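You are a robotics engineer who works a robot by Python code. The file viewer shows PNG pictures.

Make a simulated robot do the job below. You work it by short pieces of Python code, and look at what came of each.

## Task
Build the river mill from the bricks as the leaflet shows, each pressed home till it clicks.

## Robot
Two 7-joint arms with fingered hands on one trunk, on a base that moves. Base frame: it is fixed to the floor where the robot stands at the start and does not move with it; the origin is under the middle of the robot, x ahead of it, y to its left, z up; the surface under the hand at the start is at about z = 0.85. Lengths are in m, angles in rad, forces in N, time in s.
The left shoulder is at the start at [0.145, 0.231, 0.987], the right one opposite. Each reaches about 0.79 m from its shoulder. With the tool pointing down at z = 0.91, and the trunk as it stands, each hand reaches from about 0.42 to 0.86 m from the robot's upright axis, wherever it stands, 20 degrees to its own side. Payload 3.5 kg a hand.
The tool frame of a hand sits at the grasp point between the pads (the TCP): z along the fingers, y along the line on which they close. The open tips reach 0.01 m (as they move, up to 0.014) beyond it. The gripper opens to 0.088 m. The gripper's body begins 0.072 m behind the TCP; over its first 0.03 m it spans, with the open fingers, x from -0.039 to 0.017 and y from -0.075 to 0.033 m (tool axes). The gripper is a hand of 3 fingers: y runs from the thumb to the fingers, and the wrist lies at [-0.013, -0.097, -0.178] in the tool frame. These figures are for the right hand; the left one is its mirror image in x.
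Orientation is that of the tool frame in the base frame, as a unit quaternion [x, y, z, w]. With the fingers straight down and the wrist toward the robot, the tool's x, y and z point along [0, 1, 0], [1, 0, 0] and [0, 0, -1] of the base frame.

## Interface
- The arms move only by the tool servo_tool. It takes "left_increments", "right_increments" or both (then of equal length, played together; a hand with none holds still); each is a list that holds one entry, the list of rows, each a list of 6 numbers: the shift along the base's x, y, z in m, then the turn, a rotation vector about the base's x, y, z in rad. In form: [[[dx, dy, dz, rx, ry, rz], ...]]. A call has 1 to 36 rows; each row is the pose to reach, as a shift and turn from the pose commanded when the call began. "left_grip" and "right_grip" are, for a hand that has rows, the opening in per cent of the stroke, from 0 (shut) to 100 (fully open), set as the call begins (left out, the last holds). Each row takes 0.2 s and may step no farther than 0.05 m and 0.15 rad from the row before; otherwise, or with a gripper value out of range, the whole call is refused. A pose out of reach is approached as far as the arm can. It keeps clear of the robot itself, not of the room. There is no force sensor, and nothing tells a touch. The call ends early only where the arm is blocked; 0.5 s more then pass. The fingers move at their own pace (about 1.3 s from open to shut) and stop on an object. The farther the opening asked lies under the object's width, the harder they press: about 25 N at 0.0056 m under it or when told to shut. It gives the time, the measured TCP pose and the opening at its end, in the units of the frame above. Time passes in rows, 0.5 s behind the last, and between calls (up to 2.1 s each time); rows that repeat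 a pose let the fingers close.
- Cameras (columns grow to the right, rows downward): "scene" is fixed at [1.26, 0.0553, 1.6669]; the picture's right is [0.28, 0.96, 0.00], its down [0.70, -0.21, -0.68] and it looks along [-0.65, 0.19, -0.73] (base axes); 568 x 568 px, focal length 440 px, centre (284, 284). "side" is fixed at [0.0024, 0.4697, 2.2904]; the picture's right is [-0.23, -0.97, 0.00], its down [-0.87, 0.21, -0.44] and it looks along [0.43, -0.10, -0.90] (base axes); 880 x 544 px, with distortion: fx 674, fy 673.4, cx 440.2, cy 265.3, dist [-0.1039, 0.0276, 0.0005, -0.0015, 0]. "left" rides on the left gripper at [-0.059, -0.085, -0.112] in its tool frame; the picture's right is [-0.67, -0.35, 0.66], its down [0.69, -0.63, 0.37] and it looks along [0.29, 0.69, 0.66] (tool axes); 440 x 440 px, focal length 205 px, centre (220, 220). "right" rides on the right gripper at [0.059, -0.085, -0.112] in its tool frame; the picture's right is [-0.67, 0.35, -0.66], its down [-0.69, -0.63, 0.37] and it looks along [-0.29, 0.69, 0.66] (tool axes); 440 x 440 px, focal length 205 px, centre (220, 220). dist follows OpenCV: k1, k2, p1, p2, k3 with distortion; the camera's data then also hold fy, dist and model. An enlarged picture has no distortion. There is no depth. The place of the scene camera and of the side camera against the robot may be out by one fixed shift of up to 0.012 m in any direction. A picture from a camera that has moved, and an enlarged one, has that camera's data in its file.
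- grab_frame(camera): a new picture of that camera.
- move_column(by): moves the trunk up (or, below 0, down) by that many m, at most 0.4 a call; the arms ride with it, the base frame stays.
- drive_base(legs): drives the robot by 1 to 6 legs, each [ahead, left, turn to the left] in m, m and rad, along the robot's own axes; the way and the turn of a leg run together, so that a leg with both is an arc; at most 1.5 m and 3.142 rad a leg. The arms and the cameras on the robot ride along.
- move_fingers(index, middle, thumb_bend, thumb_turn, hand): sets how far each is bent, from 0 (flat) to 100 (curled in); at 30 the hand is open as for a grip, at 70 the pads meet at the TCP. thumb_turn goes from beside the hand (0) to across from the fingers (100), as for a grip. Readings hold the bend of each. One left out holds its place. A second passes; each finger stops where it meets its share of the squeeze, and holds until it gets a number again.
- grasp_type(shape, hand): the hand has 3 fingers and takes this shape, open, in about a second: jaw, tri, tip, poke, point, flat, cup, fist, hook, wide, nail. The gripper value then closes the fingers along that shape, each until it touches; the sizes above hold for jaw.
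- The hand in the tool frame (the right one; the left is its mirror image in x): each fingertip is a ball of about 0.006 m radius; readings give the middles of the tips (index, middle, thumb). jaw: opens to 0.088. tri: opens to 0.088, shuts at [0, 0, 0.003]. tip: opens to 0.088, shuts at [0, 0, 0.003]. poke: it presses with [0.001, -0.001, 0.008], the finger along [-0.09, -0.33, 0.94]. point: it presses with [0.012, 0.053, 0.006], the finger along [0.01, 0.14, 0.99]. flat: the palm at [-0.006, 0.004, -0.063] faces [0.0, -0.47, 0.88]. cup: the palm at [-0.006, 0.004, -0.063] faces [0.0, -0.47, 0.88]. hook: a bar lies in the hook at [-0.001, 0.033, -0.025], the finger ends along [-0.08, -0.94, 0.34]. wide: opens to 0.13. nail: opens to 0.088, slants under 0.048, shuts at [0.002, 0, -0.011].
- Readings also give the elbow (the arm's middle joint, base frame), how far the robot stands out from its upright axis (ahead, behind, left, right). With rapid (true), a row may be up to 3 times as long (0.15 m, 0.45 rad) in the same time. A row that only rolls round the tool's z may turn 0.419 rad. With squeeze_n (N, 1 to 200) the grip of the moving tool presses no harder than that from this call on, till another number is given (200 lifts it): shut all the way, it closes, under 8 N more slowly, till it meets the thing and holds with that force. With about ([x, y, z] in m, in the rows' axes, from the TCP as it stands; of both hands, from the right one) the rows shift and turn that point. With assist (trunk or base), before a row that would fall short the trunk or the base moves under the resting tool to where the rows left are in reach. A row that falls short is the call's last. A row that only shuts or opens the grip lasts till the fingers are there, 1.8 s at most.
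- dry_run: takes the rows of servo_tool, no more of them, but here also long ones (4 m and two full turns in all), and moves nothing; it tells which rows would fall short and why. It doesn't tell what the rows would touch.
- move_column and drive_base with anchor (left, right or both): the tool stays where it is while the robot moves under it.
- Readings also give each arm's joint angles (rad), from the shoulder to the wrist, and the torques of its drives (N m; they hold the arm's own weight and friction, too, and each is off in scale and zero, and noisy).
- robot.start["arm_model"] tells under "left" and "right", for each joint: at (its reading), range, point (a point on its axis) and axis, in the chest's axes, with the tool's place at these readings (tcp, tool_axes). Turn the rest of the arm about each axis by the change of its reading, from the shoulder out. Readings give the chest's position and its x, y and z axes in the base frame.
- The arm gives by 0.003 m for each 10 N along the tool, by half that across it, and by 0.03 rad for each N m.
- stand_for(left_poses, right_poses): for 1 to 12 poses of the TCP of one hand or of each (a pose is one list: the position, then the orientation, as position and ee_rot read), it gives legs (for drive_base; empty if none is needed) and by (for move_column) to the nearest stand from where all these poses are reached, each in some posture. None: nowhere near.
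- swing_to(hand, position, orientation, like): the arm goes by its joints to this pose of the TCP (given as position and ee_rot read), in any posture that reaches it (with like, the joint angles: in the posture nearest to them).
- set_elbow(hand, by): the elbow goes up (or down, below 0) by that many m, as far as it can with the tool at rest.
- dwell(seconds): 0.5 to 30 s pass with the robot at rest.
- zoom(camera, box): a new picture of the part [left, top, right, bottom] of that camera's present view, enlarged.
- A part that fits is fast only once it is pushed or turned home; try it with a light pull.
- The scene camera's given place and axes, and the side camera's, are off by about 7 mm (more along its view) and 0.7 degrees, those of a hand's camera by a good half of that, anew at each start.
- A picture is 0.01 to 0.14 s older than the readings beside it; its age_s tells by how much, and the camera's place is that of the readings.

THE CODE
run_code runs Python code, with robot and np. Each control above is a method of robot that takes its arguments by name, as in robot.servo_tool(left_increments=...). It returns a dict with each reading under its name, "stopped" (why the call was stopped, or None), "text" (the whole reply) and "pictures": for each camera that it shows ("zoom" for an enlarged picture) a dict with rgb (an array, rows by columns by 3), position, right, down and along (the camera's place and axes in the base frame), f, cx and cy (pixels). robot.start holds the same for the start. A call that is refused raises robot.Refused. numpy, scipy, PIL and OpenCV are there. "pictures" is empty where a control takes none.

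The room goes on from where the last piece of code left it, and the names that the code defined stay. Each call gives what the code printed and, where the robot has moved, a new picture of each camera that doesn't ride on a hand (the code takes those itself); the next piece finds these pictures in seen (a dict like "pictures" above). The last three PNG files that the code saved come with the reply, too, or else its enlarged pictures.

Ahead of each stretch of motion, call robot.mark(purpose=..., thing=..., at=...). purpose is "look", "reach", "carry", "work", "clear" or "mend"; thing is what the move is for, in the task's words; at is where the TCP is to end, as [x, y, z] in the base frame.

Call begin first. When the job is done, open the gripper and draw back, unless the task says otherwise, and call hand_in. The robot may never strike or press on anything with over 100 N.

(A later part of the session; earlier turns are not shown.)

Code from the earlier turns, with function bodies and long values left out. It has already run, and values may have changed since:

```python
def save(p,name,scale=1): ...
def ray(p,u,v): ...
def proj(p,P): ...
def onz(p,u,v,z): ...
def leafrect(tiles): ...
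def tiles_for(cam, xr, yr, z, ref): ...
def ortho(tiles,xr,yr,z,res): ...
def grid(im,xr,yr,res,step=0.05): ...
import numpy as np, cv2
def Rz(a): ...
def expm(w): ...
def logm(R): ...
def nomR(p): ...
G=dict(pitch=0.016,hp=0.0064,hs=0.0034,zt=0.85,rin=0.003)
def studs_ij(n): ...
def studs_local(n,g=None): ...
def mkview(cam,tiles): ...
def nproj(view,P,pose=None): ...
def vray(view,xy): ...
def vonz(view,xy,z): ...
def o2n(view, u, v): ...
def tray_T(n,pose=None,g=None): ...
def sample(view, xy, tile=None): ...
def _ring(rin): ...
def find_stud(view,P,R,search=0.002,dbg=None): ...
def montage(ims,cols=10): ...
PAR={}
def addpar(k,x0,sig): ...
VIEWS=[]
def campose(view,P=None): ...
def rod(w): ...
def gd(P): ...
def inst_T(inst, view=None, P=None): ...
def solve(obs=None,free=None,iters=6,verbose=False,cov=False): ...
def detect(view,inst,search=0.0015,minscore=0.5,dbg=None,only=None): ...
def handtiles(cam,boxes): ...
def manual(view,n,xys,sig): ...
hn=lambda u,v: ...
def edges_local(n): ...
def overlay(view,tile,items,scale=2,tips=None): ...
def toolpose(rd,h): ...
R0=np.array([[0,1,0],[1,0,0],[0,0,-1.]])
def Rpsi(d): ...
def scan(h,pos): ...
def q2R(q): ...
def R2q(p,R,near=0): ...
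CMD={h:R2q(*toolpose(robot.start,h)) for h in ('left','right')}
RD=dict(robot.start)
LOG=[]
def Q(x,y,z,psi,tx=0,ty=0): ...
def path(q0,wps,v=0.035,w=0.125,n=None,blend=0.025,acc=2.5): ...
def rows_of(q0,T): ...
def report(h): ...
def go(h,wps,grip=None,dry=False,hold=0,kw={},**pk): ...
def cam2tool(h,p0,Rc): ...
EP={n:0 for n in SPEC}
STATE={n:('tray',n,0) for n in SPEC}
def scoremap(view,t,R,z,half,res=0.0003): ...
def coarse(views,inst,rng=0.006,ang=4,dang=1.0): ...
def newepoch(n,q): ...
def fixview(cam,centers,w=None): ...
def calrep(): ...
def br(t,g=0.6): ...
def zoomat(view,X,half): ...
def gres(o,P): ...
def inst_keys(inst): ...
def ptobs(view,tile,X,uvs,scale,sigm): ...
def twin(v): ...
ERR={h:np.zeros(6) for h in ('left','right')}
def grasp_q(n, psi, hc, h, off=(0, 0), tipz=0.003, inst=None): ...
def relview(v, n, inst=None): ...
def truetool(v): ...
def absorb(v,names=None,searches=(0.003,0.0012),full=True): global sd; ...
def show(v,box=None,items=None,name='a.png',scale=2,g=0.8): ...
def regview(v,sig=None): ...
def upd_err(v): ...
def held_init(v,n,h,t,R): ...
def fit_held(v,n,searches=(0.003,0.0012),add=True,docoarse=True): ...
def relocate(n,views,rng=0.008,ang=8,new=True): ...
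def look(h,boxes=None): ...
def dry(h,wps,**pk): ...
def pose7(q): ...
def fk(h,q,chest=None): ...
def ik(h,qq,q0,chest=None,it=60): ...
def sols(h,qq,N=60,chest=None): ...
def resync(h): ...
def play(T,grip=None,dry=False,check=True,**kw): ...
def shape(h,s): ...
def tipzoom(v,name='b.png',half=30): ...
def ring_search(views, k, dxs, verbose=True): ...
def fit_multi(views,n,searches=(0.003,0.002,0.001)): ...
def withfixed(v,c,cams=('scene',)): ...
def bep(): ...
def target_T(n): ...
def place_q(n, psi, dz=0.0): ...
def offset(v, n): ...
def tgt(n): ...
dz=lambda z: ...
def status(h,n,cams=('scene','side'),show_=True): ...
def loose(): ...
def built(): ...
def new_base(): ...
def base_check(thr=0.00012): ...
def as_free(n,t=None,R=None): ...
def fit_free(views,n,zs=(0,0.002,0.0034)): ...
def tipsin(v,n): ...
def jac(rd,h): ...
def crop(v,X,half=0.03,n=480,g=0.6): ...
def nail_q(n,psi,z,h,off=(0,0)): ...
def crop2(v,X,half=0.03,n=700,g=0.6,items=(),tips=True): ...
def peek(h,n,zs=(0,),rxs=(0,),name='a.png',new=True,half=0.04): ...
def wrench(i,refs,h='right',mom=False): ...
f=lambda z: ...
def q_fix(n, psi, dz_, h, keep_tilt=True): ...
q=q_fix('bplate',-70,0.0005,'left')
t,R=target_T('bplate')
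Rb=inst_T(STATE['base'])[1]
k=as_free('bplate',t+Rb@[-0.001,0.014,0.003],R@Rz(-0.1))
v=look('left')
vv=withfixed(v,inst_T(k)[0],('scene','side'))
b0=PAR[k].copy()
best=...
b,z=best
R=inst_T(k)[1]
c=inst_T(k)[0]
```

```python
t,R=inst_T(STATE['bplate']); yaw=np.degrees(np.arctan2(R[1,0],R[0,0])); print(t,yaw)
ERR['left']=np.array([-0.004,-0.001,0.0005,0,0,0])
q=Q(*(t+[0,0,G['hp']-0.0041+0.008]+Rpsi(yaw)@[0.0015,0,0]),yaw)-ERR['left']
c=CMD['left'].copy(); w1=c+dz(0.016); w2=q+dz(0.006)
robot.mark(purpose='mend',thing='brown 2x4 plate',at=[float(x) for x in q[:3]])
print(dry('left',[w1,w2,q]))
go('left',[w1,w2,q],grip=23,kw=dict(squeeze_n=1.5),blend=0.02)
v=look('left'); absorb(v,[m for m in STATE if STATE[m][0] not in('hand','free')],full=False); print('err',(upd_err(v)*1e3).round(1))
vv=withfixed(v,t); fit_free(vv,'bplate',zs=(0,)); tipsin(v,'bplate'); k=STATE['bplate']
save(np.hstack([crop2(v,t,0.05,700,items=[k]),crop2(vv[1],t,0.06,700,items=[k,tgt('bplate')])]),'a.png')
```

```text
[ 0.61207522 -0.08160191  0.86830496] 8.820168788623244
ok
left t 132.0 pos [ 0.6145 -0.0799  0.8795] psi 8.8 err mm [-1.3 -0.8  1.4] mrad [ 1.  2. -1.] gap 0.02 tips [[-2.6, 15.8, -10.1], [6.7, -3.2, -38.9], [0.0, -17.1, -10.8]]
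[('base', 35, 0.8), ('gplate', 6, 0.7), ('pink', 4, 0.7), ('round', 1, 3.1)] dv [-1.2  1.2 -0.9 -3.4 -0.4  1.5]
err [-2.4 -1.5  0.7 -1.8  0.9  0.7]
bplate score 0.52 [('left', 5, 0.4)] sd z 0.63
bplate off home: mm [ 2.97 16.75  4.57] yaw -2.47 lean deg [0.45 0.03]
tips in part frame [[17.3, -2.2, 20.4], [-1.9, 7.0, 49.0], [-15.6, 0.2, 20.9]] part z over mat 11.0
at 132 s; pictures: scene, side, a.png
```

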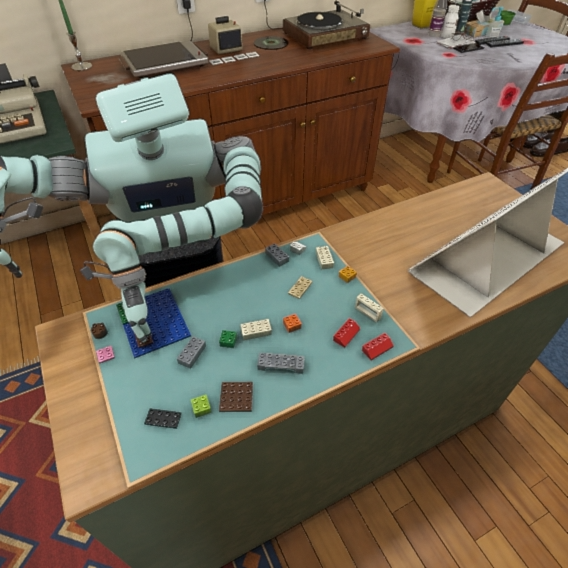

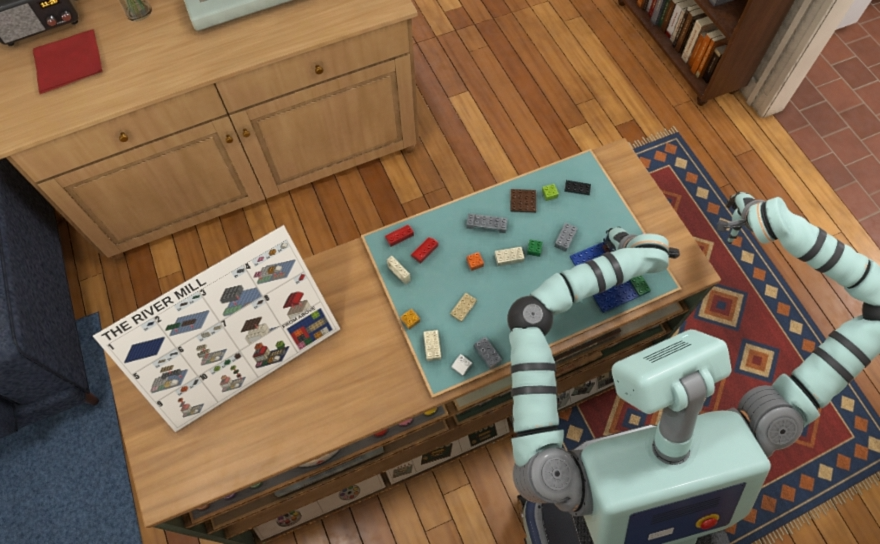

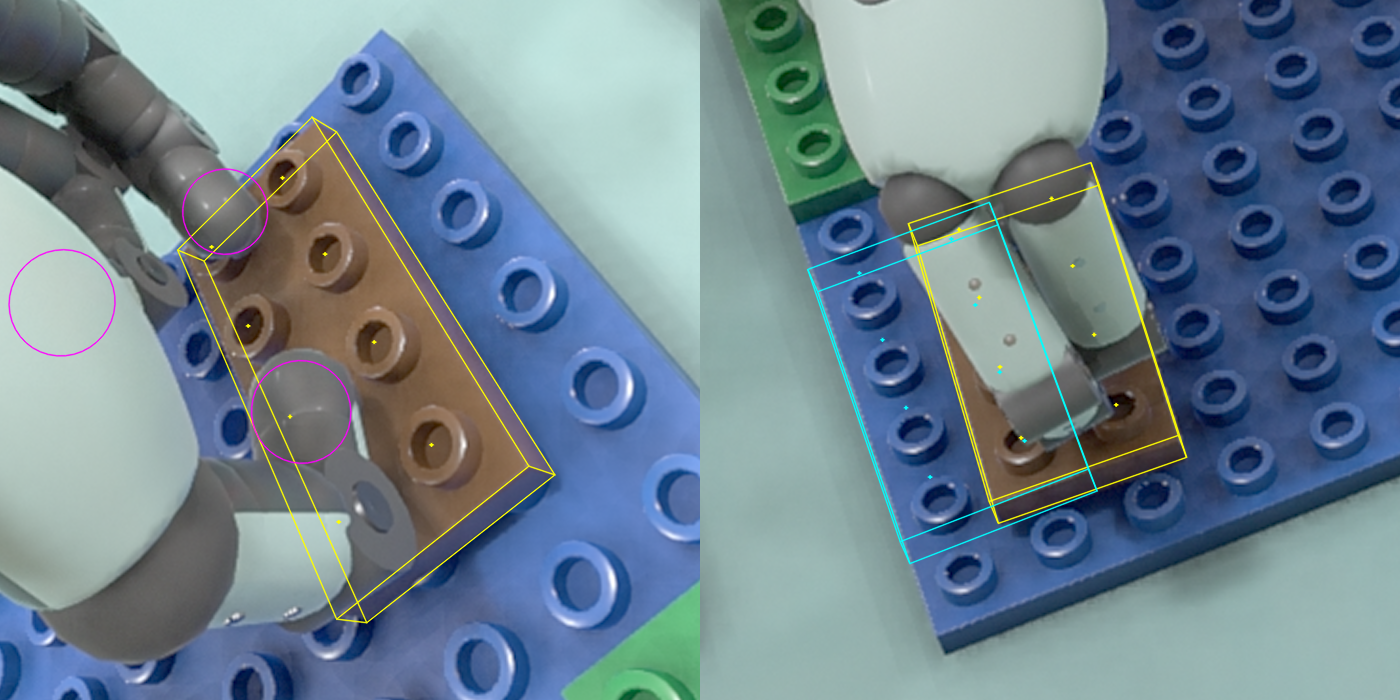

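```python
t,R=inst_T(STATE['bplate']); yaw=np.degrees(np.arctan2(R[1,0],R[0,0]))
q=Q(*(t+[0,0,G['hp']-0.0041+0.0002]+Rpsi(yaw)@[0.0014,0.0004,0]),yaw)-ERR['left']; print((q-CMD['left']).round(4))
play({'left':np.array([q+dz(0.004),q])})
go('left',[q],grip=16,n=1)
v=peek('left','bplate',half=0.05); offset(v,'bplate'); print(RD['left_bend'],RD['left_joint torques'])
```

```text
[-0.0014  0.0009 -0.0076  0.0018 -0.0009 -0.0053]
left t 132.6 pos [ 0.6108 -0.0785  0.8723] psi 8.8 err mm [-3.6 -0.3  1.8] mrad [-2.  1.  4.] gap 0.02 tips [[-2.6, 15.8, -10.1], [6.7, -3.2, -38.9], [0.0, -17.1, -10.8]]
left t 133.3 pos [ 0.6108 -0.0785  0.8722] psi 8.8 err mm [-3.6 -0.3  1.7] mrad [-0.  2.  4.] gap 0.0189 tips [[-1.4, 15.1, -10.3], [6.9, -2.6, -40.8], [-1.3, -16.4, -11.4]]
[('base', 34, 0.5), ('gplate', 6, 0.7), ('pink', 4, 0.7), ('round', 1, 2.4)] dv [-1.   1.5 -0.5 -2.2 -0.3 -0.4]
err [-3.4 -1.8  0.7 -2.8  1.5  5.2]
search [4.563e-01 0.000e+00 3.000e-04 0.000e+00] [0 0 0 0 0 0]
bplate in hand [('left', 4, 0.7)] t [-1.02  0.44  2.4 ] rot deg [-0.02 -0.    0.62] sd [0.32 0.55 0.62] [0.43 0.46 0.21]
tips in part frame [[14.6, -0.2, 12.8], [-3.4, 7.9, 43.2], [-16.9, -0.5, 13.7]] part z over mat 11.1
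bplate off home: mm [ 2.79 16.98  4.68] yaw -3.09 lean deg [0.43 0.03]
[72.0, 94.0, 50.0, 100.0] [13.22, 3.86, 7.43, -0.74, -0.49, -0.18, 0.12]
at 133 s; pictures: scene, side, a.png
```

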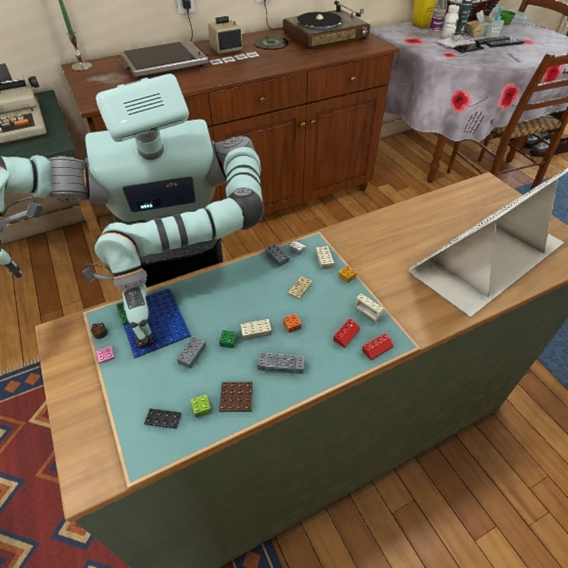

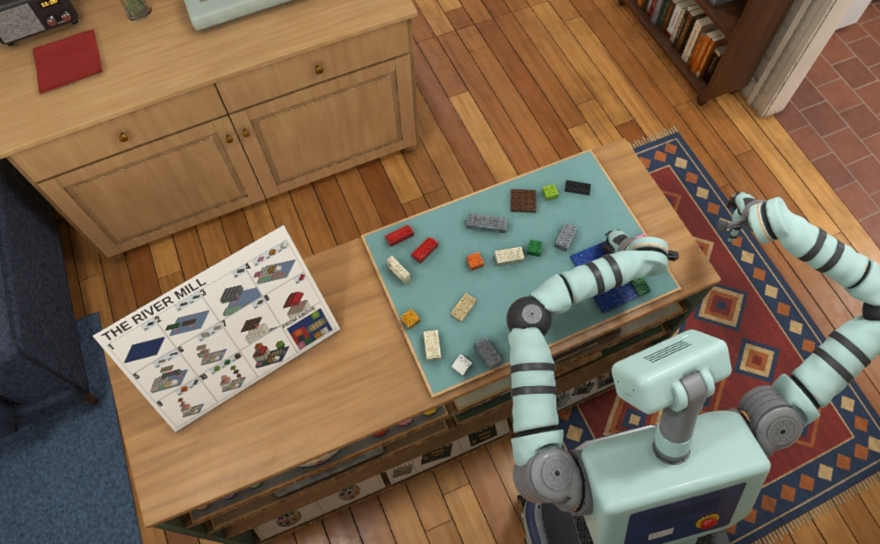

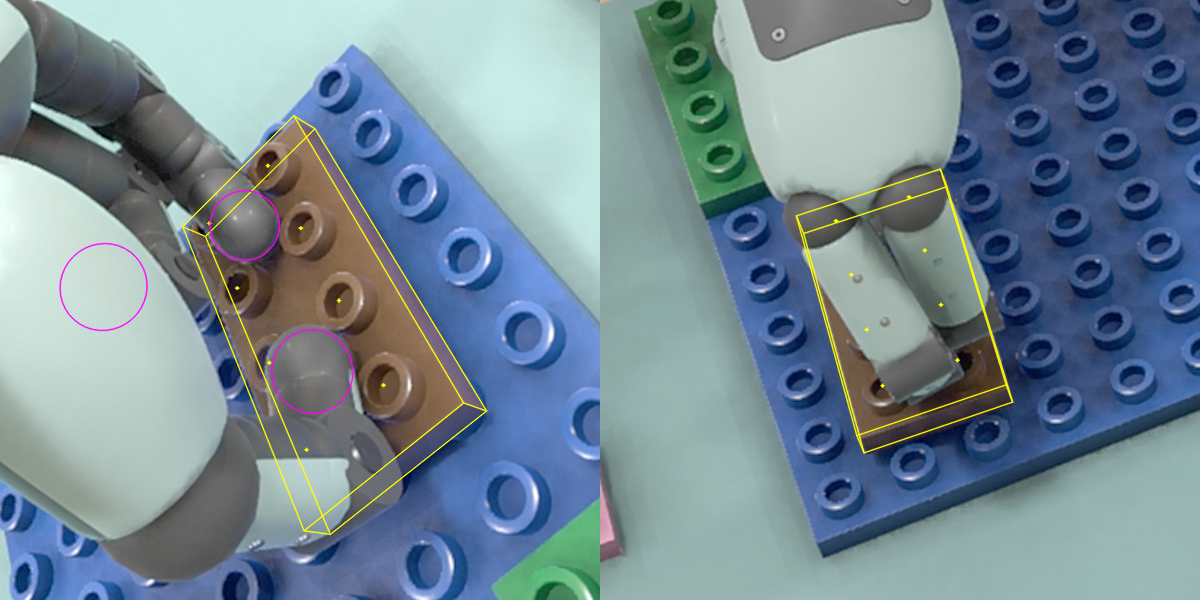

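```python
def planar(v,n,z,views=None,t=None,R=None):
    # pose of a part lying level at height z over its home
    if t is None: t,R=inst_T(STATE[n],v)
    t0=target_T(n)[0]; EP[n]+=1; k=('free',n,EP[n]); qq=np.r_[t[:2],t0[2]+z,0,0,np.arctan2(R[1,0],R[0,0])]; addpar(k,qq,[0.01,0.01,0.00003,0.0005,0.0005,0.2]); STATE[n]=k
    views=views or [v]; b=coarse(views,k,0.004,5,1.0); R=inst_T(k)[1]; PAR[k][:3]+=R@[b[1],b[2],0]; PAR[k][5]+=b[3]
    for s in (0.002,0.001):
        ob=[o for V in views for o in [detect(V,k,s)] if o]; solve(ob,free=lambda kk:kk==k,iters=10)
    print(n,'score %.2f'%b[0],[(VIEWS[o['view']]['cam'],len(o['idx']),float(np.abs(gres(o,PAR)).max().round(1))) for o in ob]); return offset(v,n)
def slide_q(h,n,o):
    # command that removes the measured planar offset o=(d,yaw,lean), turning about the part's centre
    Rb=inst_T(STATE['base'])[1]; t=inst_T(STATE[n])[0]; d=Rb@np.r_[o[0][:2],0]; a=-np.radians(o[1]); c=CMD[h].copy(); p=c[:3]+ERR[h][:3]
    c[:3]+=(Rz(a)-np.eye(3))@np.r_[(p-t)[:2],0]-d; c[5]+=a; return c
upd_err(v); o=planar(v,'bplate',0.0042); q=slide_q('left','bplate',o); print((q-CMD['left']).round(4))
robot.mark(purpose='mend',thing='brown 2x4 plate',at=[float(x) for x in q[:3]])
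go('left',[q],n=4)
v=look('left'); absorb(v,['base','gplate','pink'],full=False); print('err',(upd_err(v)*1e3).round(1))
t,R=target_T('bplate'); o=planar(v,'bplate',0.0042,t=t,R=R); k=STATE['bplate']; tipsin(v,'bplate')
vv=withfixed(v,t); save(np.hstack([crop2(v,t,0.05,700,items=[k]),crop2(vv[1],t,0.06,700,items=[k,tgt('bplate')])]),'a.png')
```

```text
bplate score 0.43 [('left', 4, 0.8)]
bplate off home: mm [ 3.23 17.19  4.2 ] yaw -3.19 lean deg [ 0. -0.]
[ 0.0001 -0.0175  0.      0.      0.      0.0557]
left t 134.6 pos [ 0.6138 -0.0965  0.8713] psi 11.8 err mm [-0.7 -0.8  0.8] mrad [ 3. -0.  1.] gap 0.0149 tips [[-1.7, 12.8, -11.3], [7.1, -4.4, -40.8], [-2.4, -14.6, -11.2]]
[('base', 29, 0.5), ('gplate', 6, 0.7), ('pink', 4, 0.4)] dv [-1.3  0.4 -0.4 -1.7 -0.3 -0.2]
err [-2.1 -1.6  0.4 -0.2 -1.2  0.6]
bplate score 0.40 [('left', 3, 1.1)]
bplate off home: mm [ 2.15 -0.1   4.2 ] yaw -0.88 lean deg [-0. -0.]
tips in part frame [[11.2, -0.5, 13.9], [-6.4, 7.8, 43.4], [-16.2, -2.0, 13.7]] part z over mat 10.6
at 140 s; pictures: scene, side, a.png
```

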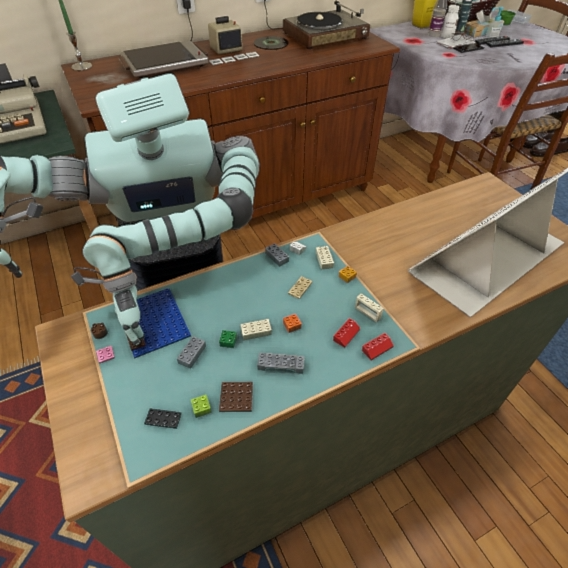

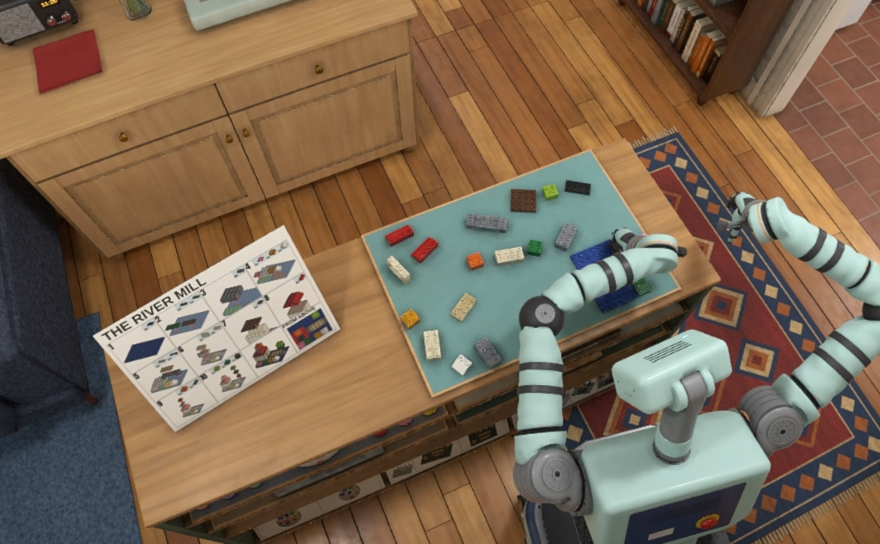

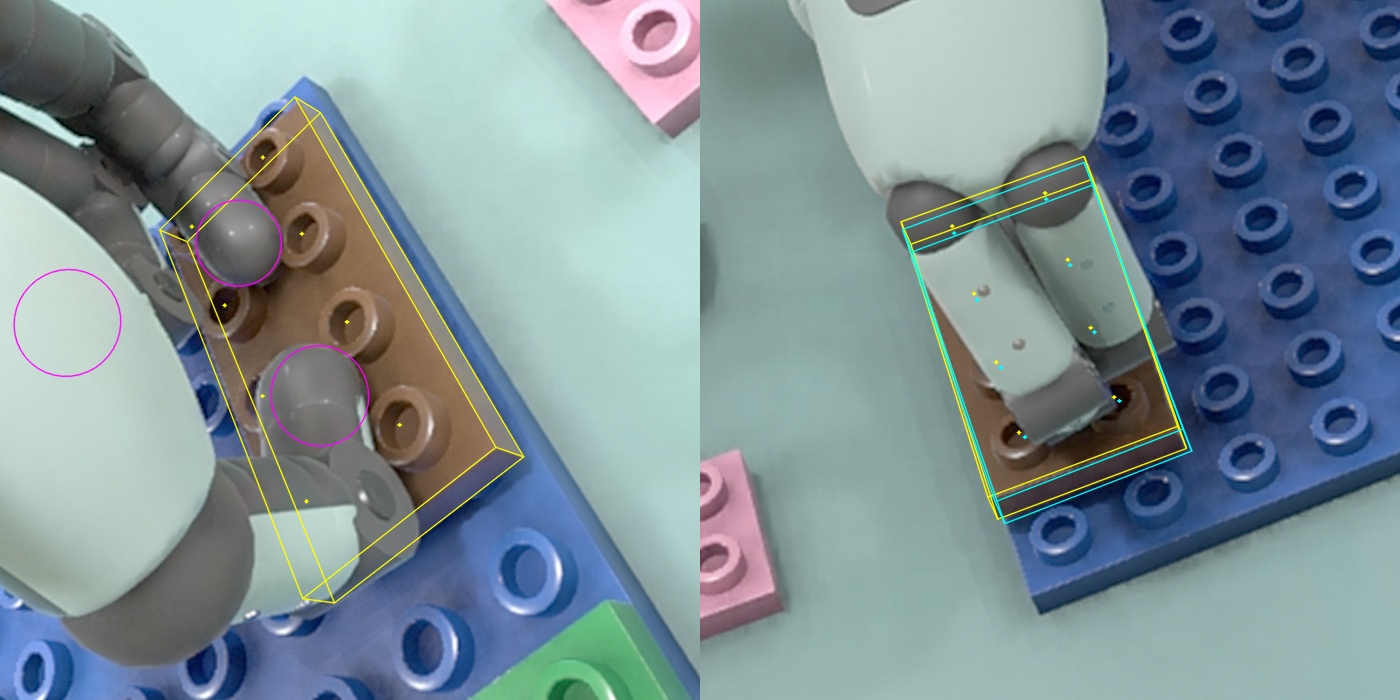

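```python
v=look('left'); absorb(v,['base','gplate','pink'],full=False); upd_err(v); o=planar(v,'bplate',0.0042)
q=slide_q('left','bplate',o); print((q-CMD['left']).round(4))
go('left',[q],n=2)
v=look('left'); absorb(v,['base','gplate','pink'],full=False); print('err',(upd_err(v)*1e3).round(1))
t,R=target_T('bplate'); o=planar(v,'bplate',0.0042,t=t,R=R); k=STATE['bplate']; tipsin(v,'bplate')
vv=withfixed(v,t); save(np.hstack([crop2(v,t,0.05,700,items=[k]),crop2(vv[1],t,0.06,700,items=[k])]),'a.png')
```

```text
[('base', 29, 0.5), ('gplate', 6, 0.8), ('pink', 4, 0.5)] dv [-1.3  0.4 -0.3 -1.7 -0.3 -0.1]
bplate score 0.41 [('left', 4, 1.6)]
bplate off home: mm [ 2.39 -0.06  4.2 ] yaw -1.36 lean deg [-0. -0.]
[-0.0024 -0.0005  0.      0.      0.      0.0237]
left t 146.7 pos [ 0.6099 -0.0967  0.8717] psi 12.8 err mm [-2.2 -0.5  1.2] mrad [-3. -1. -4.] gap 0.0152 tips [[-1.7, 12.8, -11.3], [6.7, -2.9, -39.8], [-2.4, -14.6, -11.2]]
[('base', 31, 0.4), ('gplate', 6, 0.8), ('pink', 4, 0.7)] dv [-1.6 -0.  -0.2 -1.8  0.1  0.7]
err [-3.2 -1.1  1.2 -1.4 -0.3 -5.4]
bplate score 0.39 [('left', 3, 0.3)]
bplate off home: mm [0.98 0.68 4.2 ] yaw -0.32 lean deg [ 0. -0.]
tips in part frame [[9.0, -0.5, 14.7], [-7.1, 7.3, 43.2], [-18.4, -2.2, 14.6]] part z over mat 10.6
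at 152 s; pictures: scene, side, a.png
```

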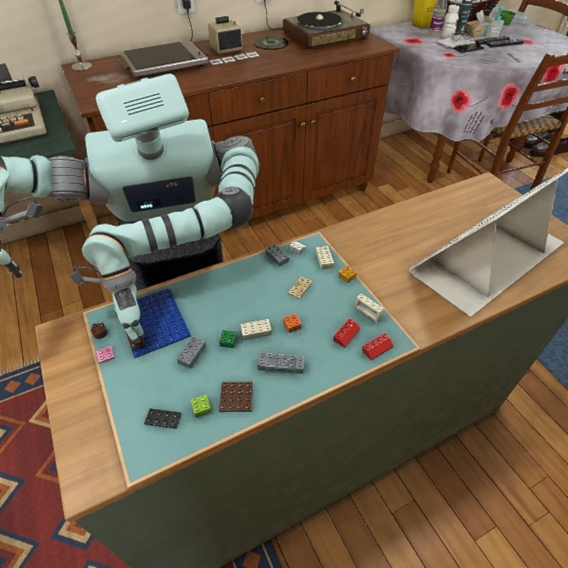

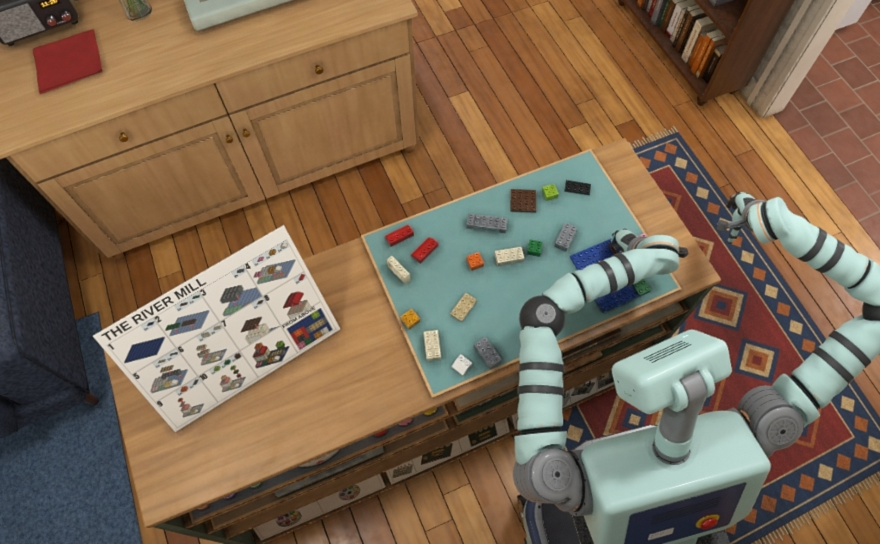

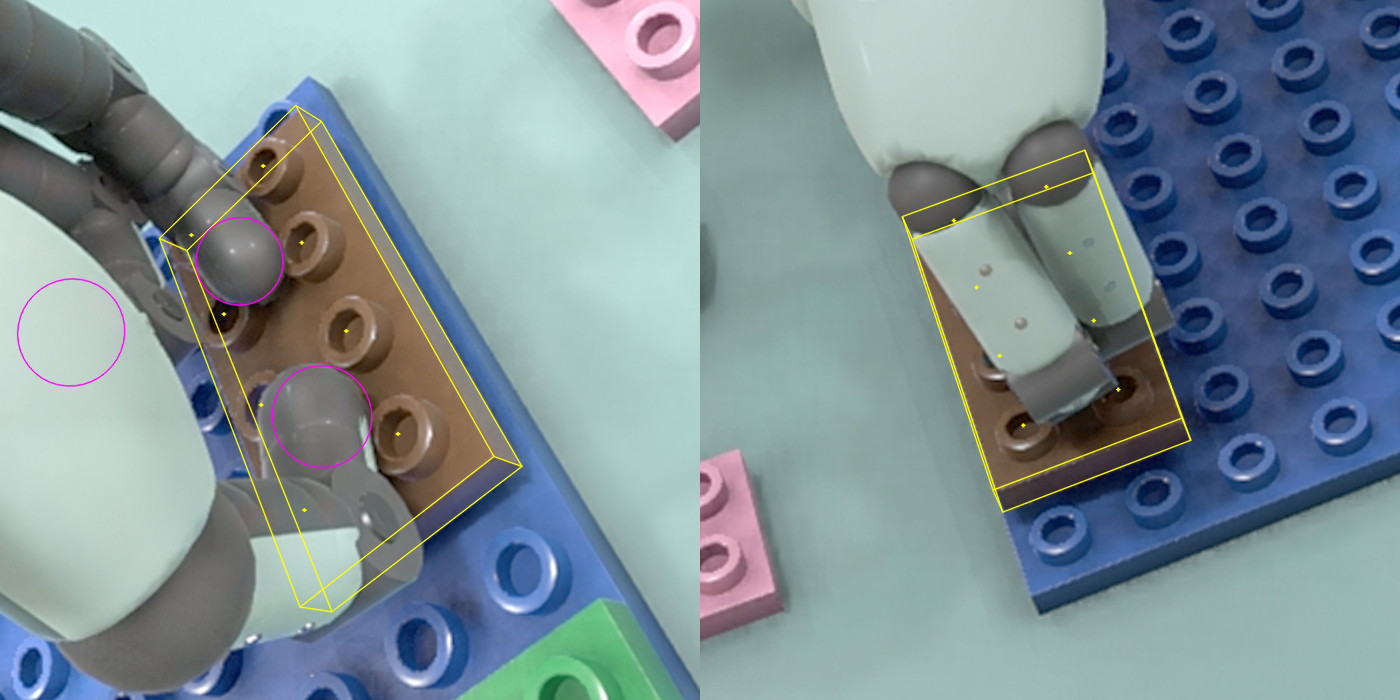

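```python
q=slide_q('left','bplate',o); c=CMD['left'].copy(); REFL=len(LOG)-1
robot.mark(purpose='work',thing='brown 2x4 plate',at=[float(x) for x in (q+dz(-0.013))[:3]])
play({'left':np.array([q+dz(-0.001),q+dz(-0.004),q+dz(-0.007)])})
print(wrench(len(LOG)-1,[REFL],'left'))
v=look('left'); absorb(v,['base','gplate','pink'],full=False); print('err',((R2q(*truetool(v),near=CMD['left'][5])-CMD['left'])*1e3).round(1))
t,R=target_T('bplate'); k=as_free('bplate'); vv=withfixed(v,t,('scene',)); fit_free(vv,'bplate',zs=(0,0.002,0.004)); tipsin(v,'bplate')
save(np.hstack([crop2(v,t,0.05,700,items=[k]),crop2(vv[1],t,0.06,700,items=[k])]),'a.png')
```

```text
left t 153.5 pos [ 0.6091 -0.0967  0.867 ] psi 13.2 err mm [-2.2  0.4  3.5] mrad [-3. -1. -3.] gap 0.0162 tips [[-1.7, 12.8, -11.3], [7.5, -4.2, -40.1], [-2.0, -13.7, -11.7]]
(array([-0.3,  0.5, -7.4]), array([ 2.8,  2. , -2.6,  1.4,  0.1,  0.7,  0.5]))
[('base', 31, 0.4), ('gplate', 6, 0.8), ('pink', 4, 0.4)] dv [-0.8  1.5 -0.4 -1.5 -0.  -0.9]
err [-3.  -0.7  4.  -3.3 -2.2 -1.7]
bplate score 0.48 [('left', 4, 0.4), ('scene', 1, 0.1)] sd z 1.54
bplate off home: mm [ 0.07 -0.25  2.79] yaw -0.16 lean deg [0.32 0.45]
tips in part frame [[9.0, 0.1, 11.9], [-8.6, 8.4, 40.6], [-17.4, -1.3, 12.1]] part z over mat 9.2
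at 154 s; pictures: scene, side, a.png
```

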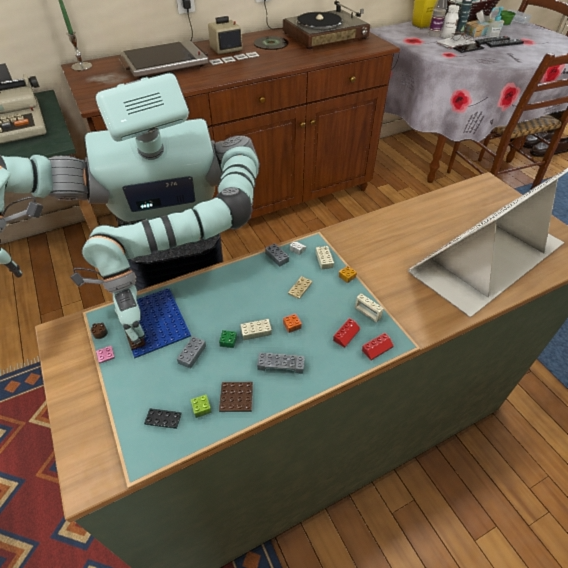

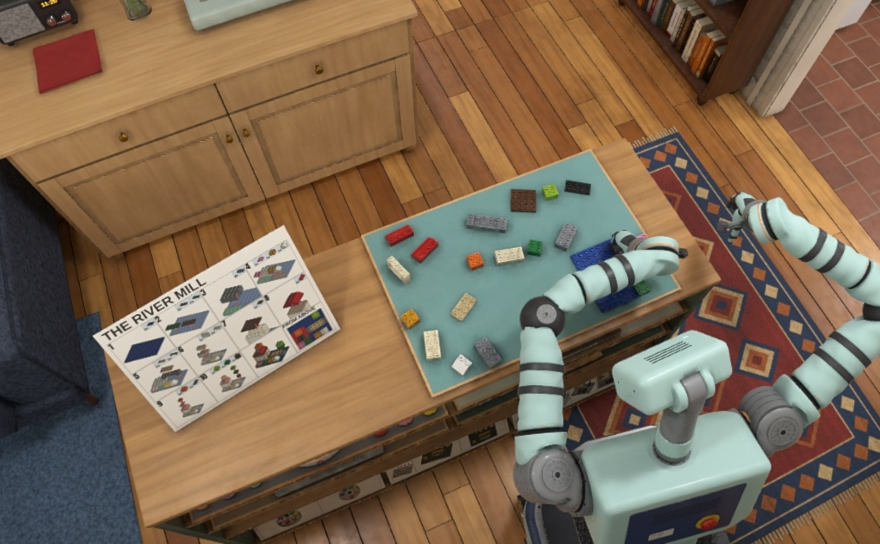

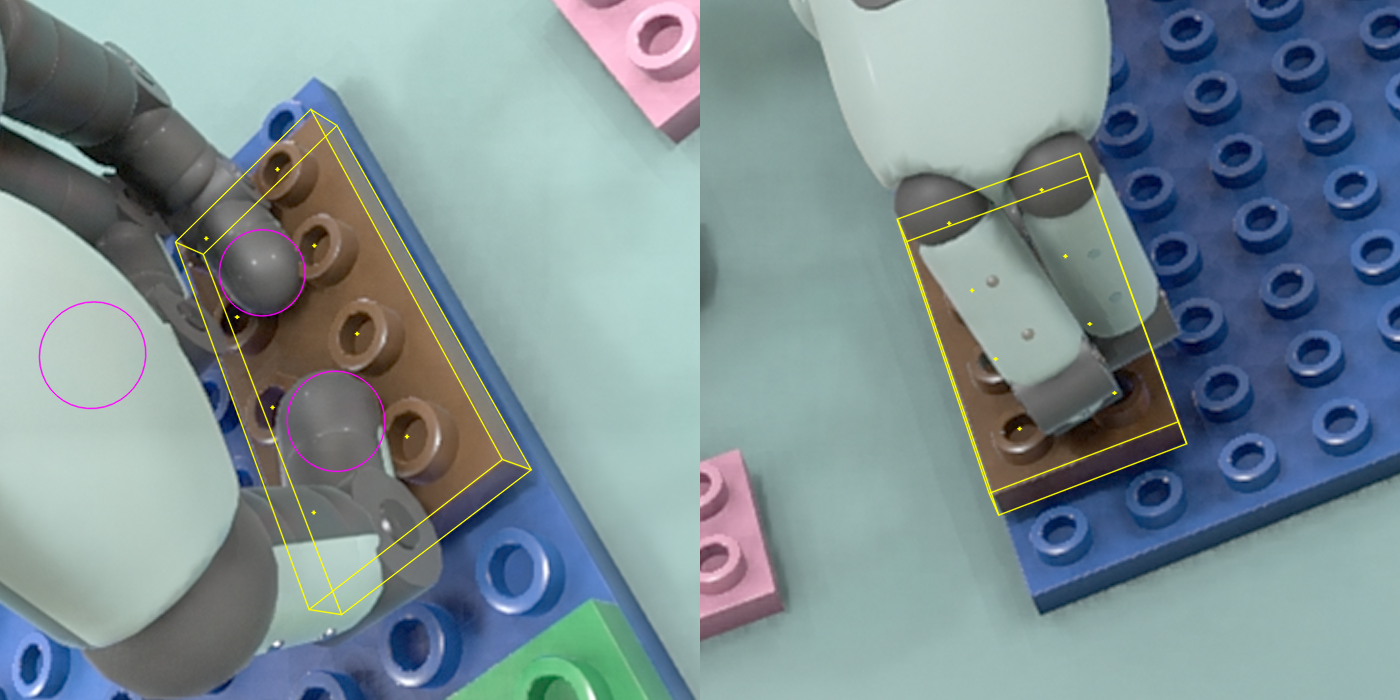

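```python
c=CMD['left'].copy()
play({'left':np.array([c+dz(-0.004),c+dz(-0.0075)])})
print(wrench(len(LOG)-1,[REFL],'left'))
v=look('left'); absorb(v,['base','gplate','pink'],full=False); print('err',((R2q(*truetool(v),near=CMD['left'][5])-CMD['left'])*1e3).round(1))
t,R=target_T('bplate'); k=as_free('bplate'); vv=withfixed(v,t,('scene',)); fit_free(vv,'bplate',zs=(0,0.001,0.002)); tipsin(v,'bplate')
def seat(views,n):
    # height of a part that sits on its home's axis
    t,R=target_T(n); EP[n]+=1; k=('free',n,EP[n]); qq=R2q(t,R@R0); addpar(k,qq,[0.00005,0.00005,0.01,0.05,0.05,0.002]); best=None
    for z in (0,0.001,0.002,0.003,0.004):
        PAR[k][:]=qq+dz(z); ob=[o for V in views for o in [detect(V,k,0.0012)] if o]
        if not ob: continue
        s_=solve(ob,free=lambda kk:kk==k,iters=10); e=np.concatenate([np.hypot(*gres(o,PAR).reshape(-1,2).T) for o in ob]); sc=(e<1.5).sum()-0.1*np.median(e)
        if best is None or sc>best[0]: best=(sc,PAR[k].copy(),e,s_[k])
    PAR[k][:]=best[1]; print(n,'seat: z %.2f +- %.2f'%((PAR[k][2]-t[2])*1e3,best[3][2]*1e3),'lean',np.degrees(PAR[k][3:5]).round(2),'res',best[2].round(1)); return PAR[k][2]-t[2]
seat(vv,'bplate')
save(np.hstack([crop2(v,t,0.05,700,items=[tgt('bplate')]),crop2(vv[1],t,0.06,700,items=[tgt('bplate')])]),'a.png')
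```

```text
left t 154.3 pos [ 0.6084 -0.0976  0.8637] psi 13.3 err mm [-2.9 -0.5  7.7] mrad [-3. -4. -1.] gap 0.0164 tips [[-1.7, 12.8, -11.3], [7.5, -4.2, -40.1], [-2.3, -11.9, -12.5]]
(array([ -0.6,  -0.2, -15.9]), array([ 5.4,  3.1, -3.5, -1.7,  1.7,  1.2,  2.2]))
[('base', 31, 0.6), ('gplate', 6, 0.8), ('pink', 4, 0.3)] dv [-1.1  0.1 -1.  -1.9  0.1  0.3]
err [-4.1 -0.8  7.  -3.3 -5.4 -2.8]
bplate score 0.43 [('left', 4, 0.5)] sd z 0.45
bplate off home: mm [-0.24 -0.19  2.  ] yaw -0.14 lean deg [2.62 0.24]
tips in part frame [[7.9, 0.1, 8.6], [-10.9, 8.6, 36.5], [-16.7, -1.5, 8.5]] part z over mat 8.4
bplate seat: z 1.99 +- 0.28 lean [-0.1   1.88] res [0.3 0.1]
at 154 s; pictures: scene, side, a.png
```

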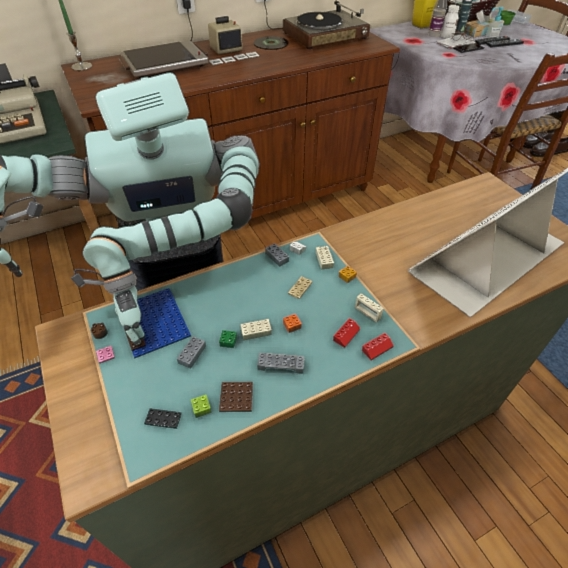

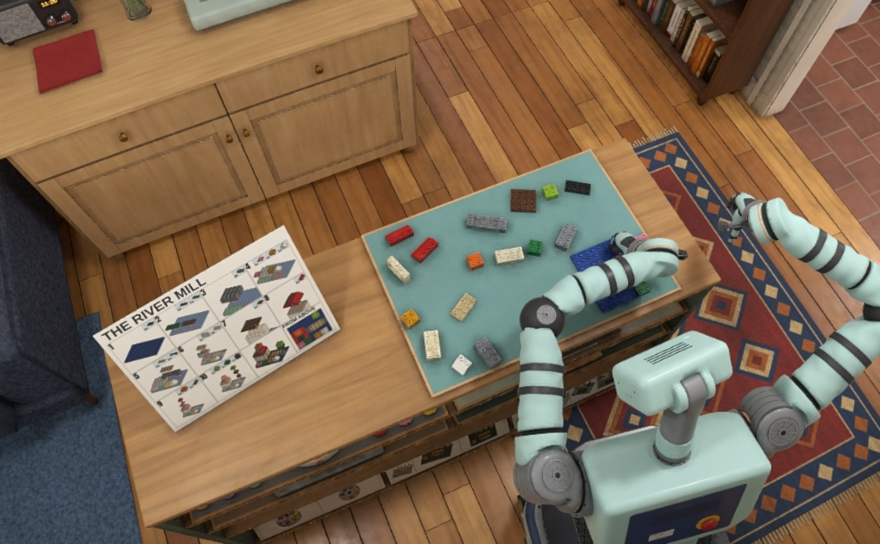

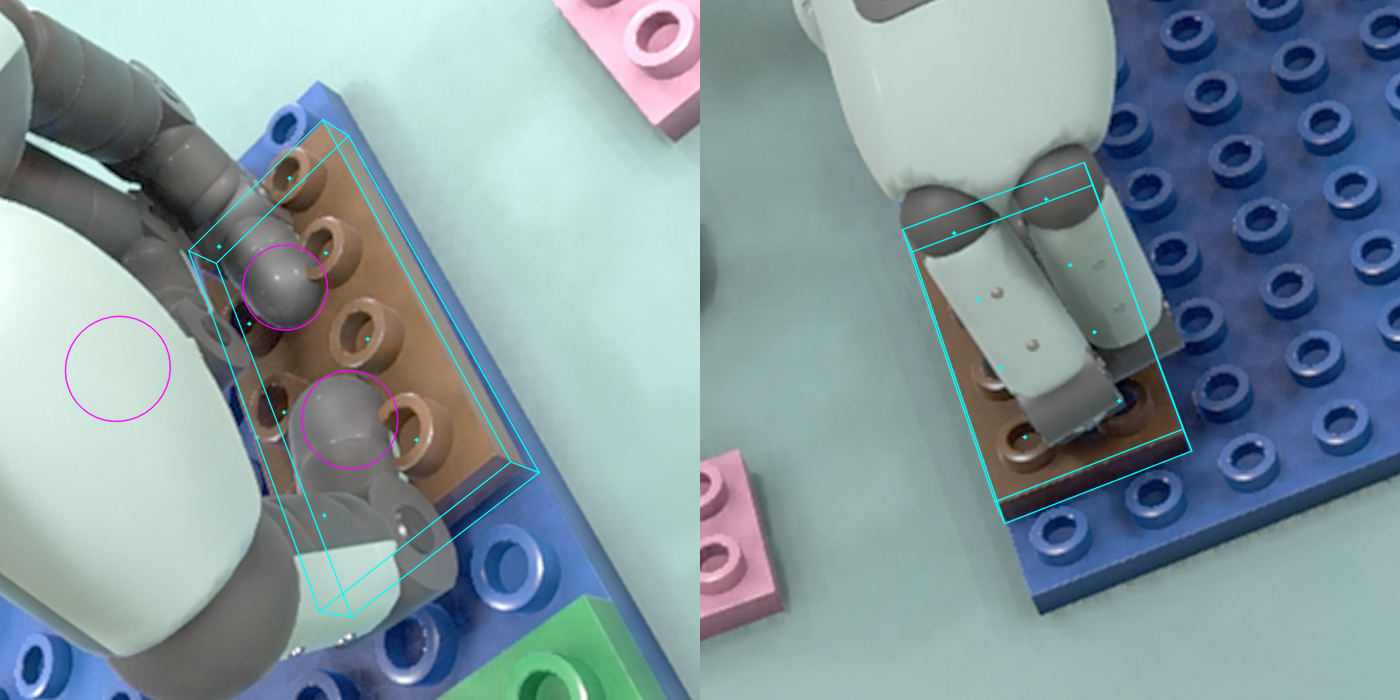

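```python
c=CMD['left'].copy()
play({'left':np.array([c+dz(0.006),c+dz(0.012),c+dz(0.018),c+dz(0.021)])})
v=look('left'); absorb(v,['base','gplate','pink'],full=False); print('err',(upd_err(v)*1e3).round(1))
t,R=target_T('bplate'); k=as_free('bplate'); vv=withfixed(v,t,('scene',)); fit_free(vv,'bplate',zs=(0,0.002,0.004,0.008)); tipsin(v,'bplate'); seat(vv,'bplate')
save(np.hstack([crop2(v,t,0.05,700,items=[tgt('bplate')]),crop2(vv[1],t,0.06,700,items=[tgt('bplate')])]),'a.png')
```

```text
left t 155.3 pos [ 0.6098 -0.0973  0.8773] psi 13.2 err mm [-1.5 -0.2  0.3] mrad [-2.  1. -3.] gap 0.015 tips [[-1.7, 12.8, -11.3], [6.9, -3.1, -39.6], [-0.8, -13.8, -11.4]]
[('base', 31, 0.8), ('gplate', 6, 1.2), ('pink', 4, 2.8)] dv [-1.   0.3 -1.3 -0.8  0.5  9.7]
err [-3.7 -1.3  0.3 -0.1  0.5  9.2]
bplate score 0.45 [('left', 5, 1.6), ('scene', 2, 1.2)] sd z 0.08
bplate off home: mm [-0.01  0.06  1.29] yaw -0.08 lean deg [2.65 0.51]
tips in part frame [[7.3, -0.7, 23.6], [-10.3, 6.8, 51.1], [-19.3, -1.2, 22.4]] part z over mat 7.7
bplate seat: z 1.26 +- 0.08 lean [-1.21  2.48] res [0.2 0.2 2.1 0.2 0.8]
at 155 s; pictures: scene, side, a.png
```

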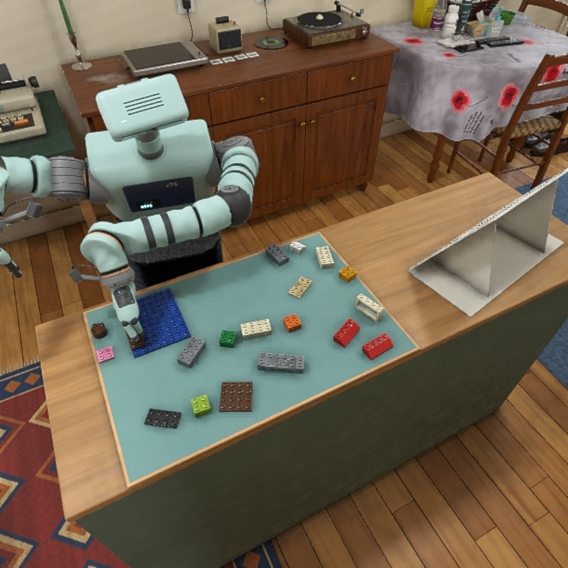

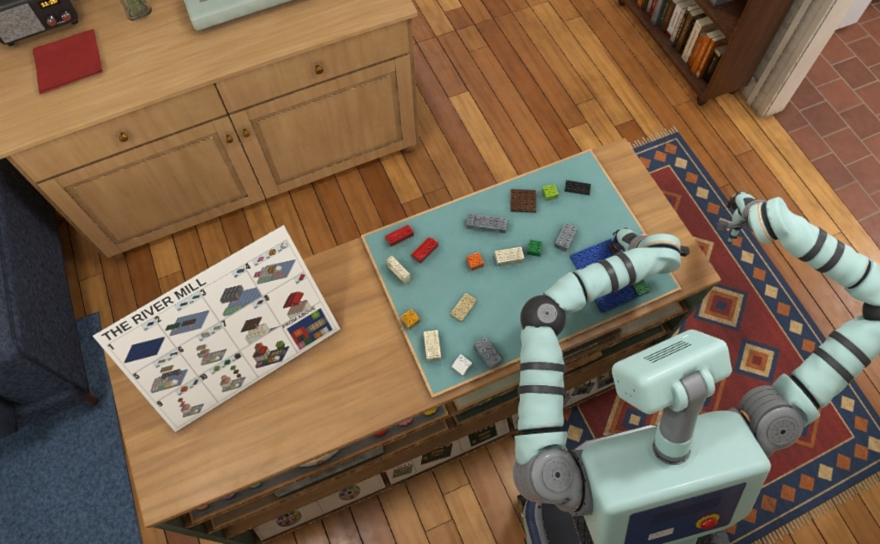

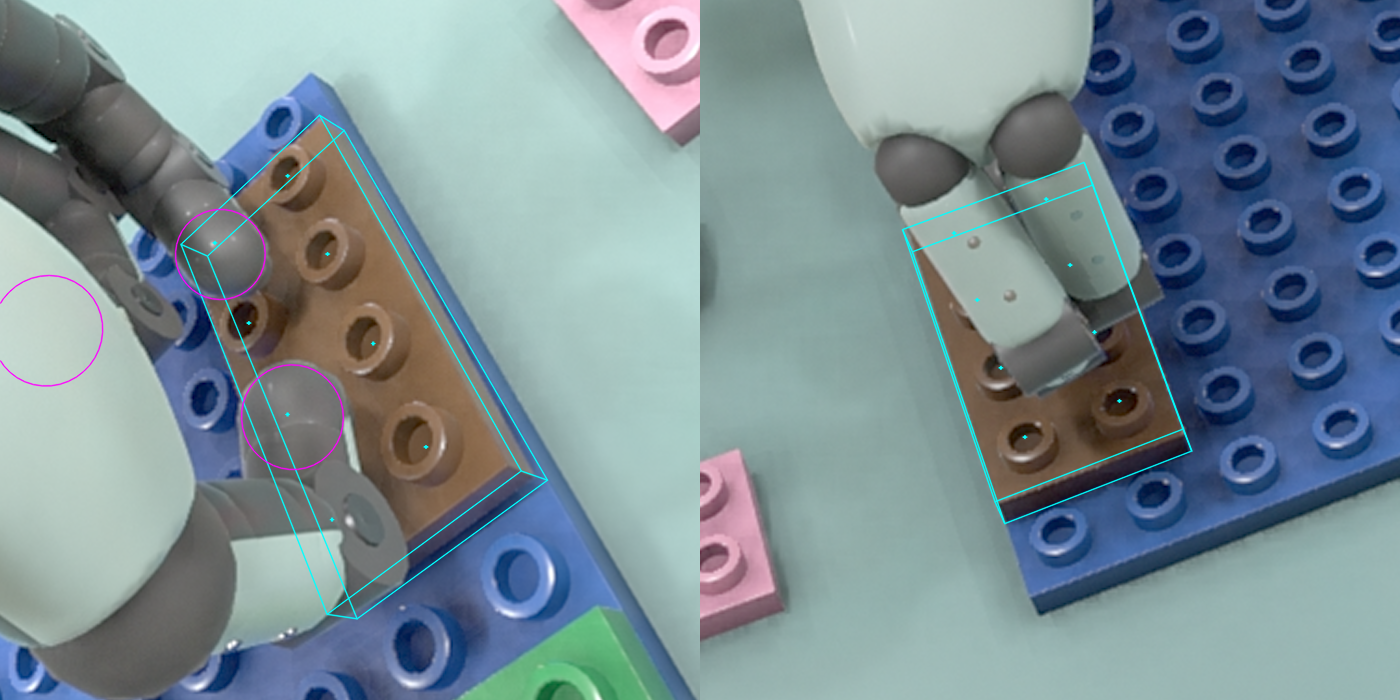

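```python
STATE['bplate']=('free','bplate',EP['bplate']); base_check()
v=look('left'); absorb(v,['base','gplate','pink'],full=False); print('err',(upd_err(v)*1e3).round(1))
t,R=target_T('bplate'); yaw=np.degrees(np.arctan2(R[1,0],R[0,0])); ps=yaw-45
p=t+R@[-0.016,0,G['hp']+G['hs']+0.002-0.0041]+Rpsi(ps)@[0.002,0,0]
q=Q(*p,ps)-ERR['left']; c=CMD['left'].copy()
robot.mark(purpose='work',thing='brown 2x4 plate',at=[float(x) for x in (p-[0,0,0.008])])
go('left',[q+dz(0.006),q+dz(0.002)],grip=10,blend=0.005); REFL=len(LOG)-1
go('left',[q+dz(-0.011)],n=4); print(wrench(len(LOG)-1,[REFL],'left'))
v=look('left'); absorb(v,['base','gplate','pink'],full=False); print('err',((R2q(*truetool(v),near=CMD['left'][5])-CMD['left'])*1e3).round(1))
k=as_free('bplate'); vv=withfixed(v,t,('scene',)); fit_free(vv,'bplate',zs=(0,0.001)); tipsin(v,'bplate'); seat(vv,'bplate')
save(np.hstack([crop2(v,t,0.05,700,items=[tgt('bplate')]),crop2(vv[1],t,0.06,700,items=[tgt('bplate')])]),'a.png')
```

```text
base moved mm [0.69 0.93] deg -0.69 n 59 NEW
[('base', 31, 0.5), ('gplate', 6, 1.0), ('pink', 4, 0.6)] dv [-1.8  1.7 -0.8 -3.2  0.  -1.9]
err [-3.5 -0.9  0.7 -2.5 -0.  -2.3]
left t 157.7 pos [ 0.5993 -0.0987  0.8751] psi -34.5 err mm [-1.9 -0.7  1.9] mrad [-1.  1.  1.] gap 0.0097 tips [[-2.7, 11.3, -10.2], [8.1, -3.0, -39.6], [-2.3, -11.3, -12.1]]
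left t 159.0 pos [ 0.5984 -0.0993  0.8668] psi -34.3 err mm [-2.8 -1.3  6.6] mrad [-7. -0.  4.] gap 0.0117 tips [[-3.1, 9.9, -12.1], [7.4, -2.8, -40.6], [-1.4, -11.4, -13.2]]
(array([  2.9,   3.2, -18.6]), array([ 7.4,  2.5, -4.8, -1.9,  1.1,  1.7, -4.1]))
[('base', 36, 0.5), ('gplate', 4, 0.5), ('pink', 4, 0.7)] dv [-0.7  0.2 -0.7 -1.6  0.5  0.6]
err [-3.8 -0.9  7.1 -7.6 -1.1  3.8]
bplate score 0.48 [('left', 1, 0.5), ('scene', 4, 0.8)] sd z 0.08
bplate off home: mm [-0.17 -0.01  0.19] yaw -0.10 lean deg [-0.14 -0.02]
tips in part frame [[-9.8, -7.6, 15.1], [-11.4, 9.0, 43.5], [-23.8, 8.6, 16.2]] part z over mat 6.6
bplate seat: z 0.22 +- 0.06 lean [ 0.36 -0.38] res [0.3 0.9 1.1 0.5 0.6]
at 159 s; pictures: scene, side, a.png
```

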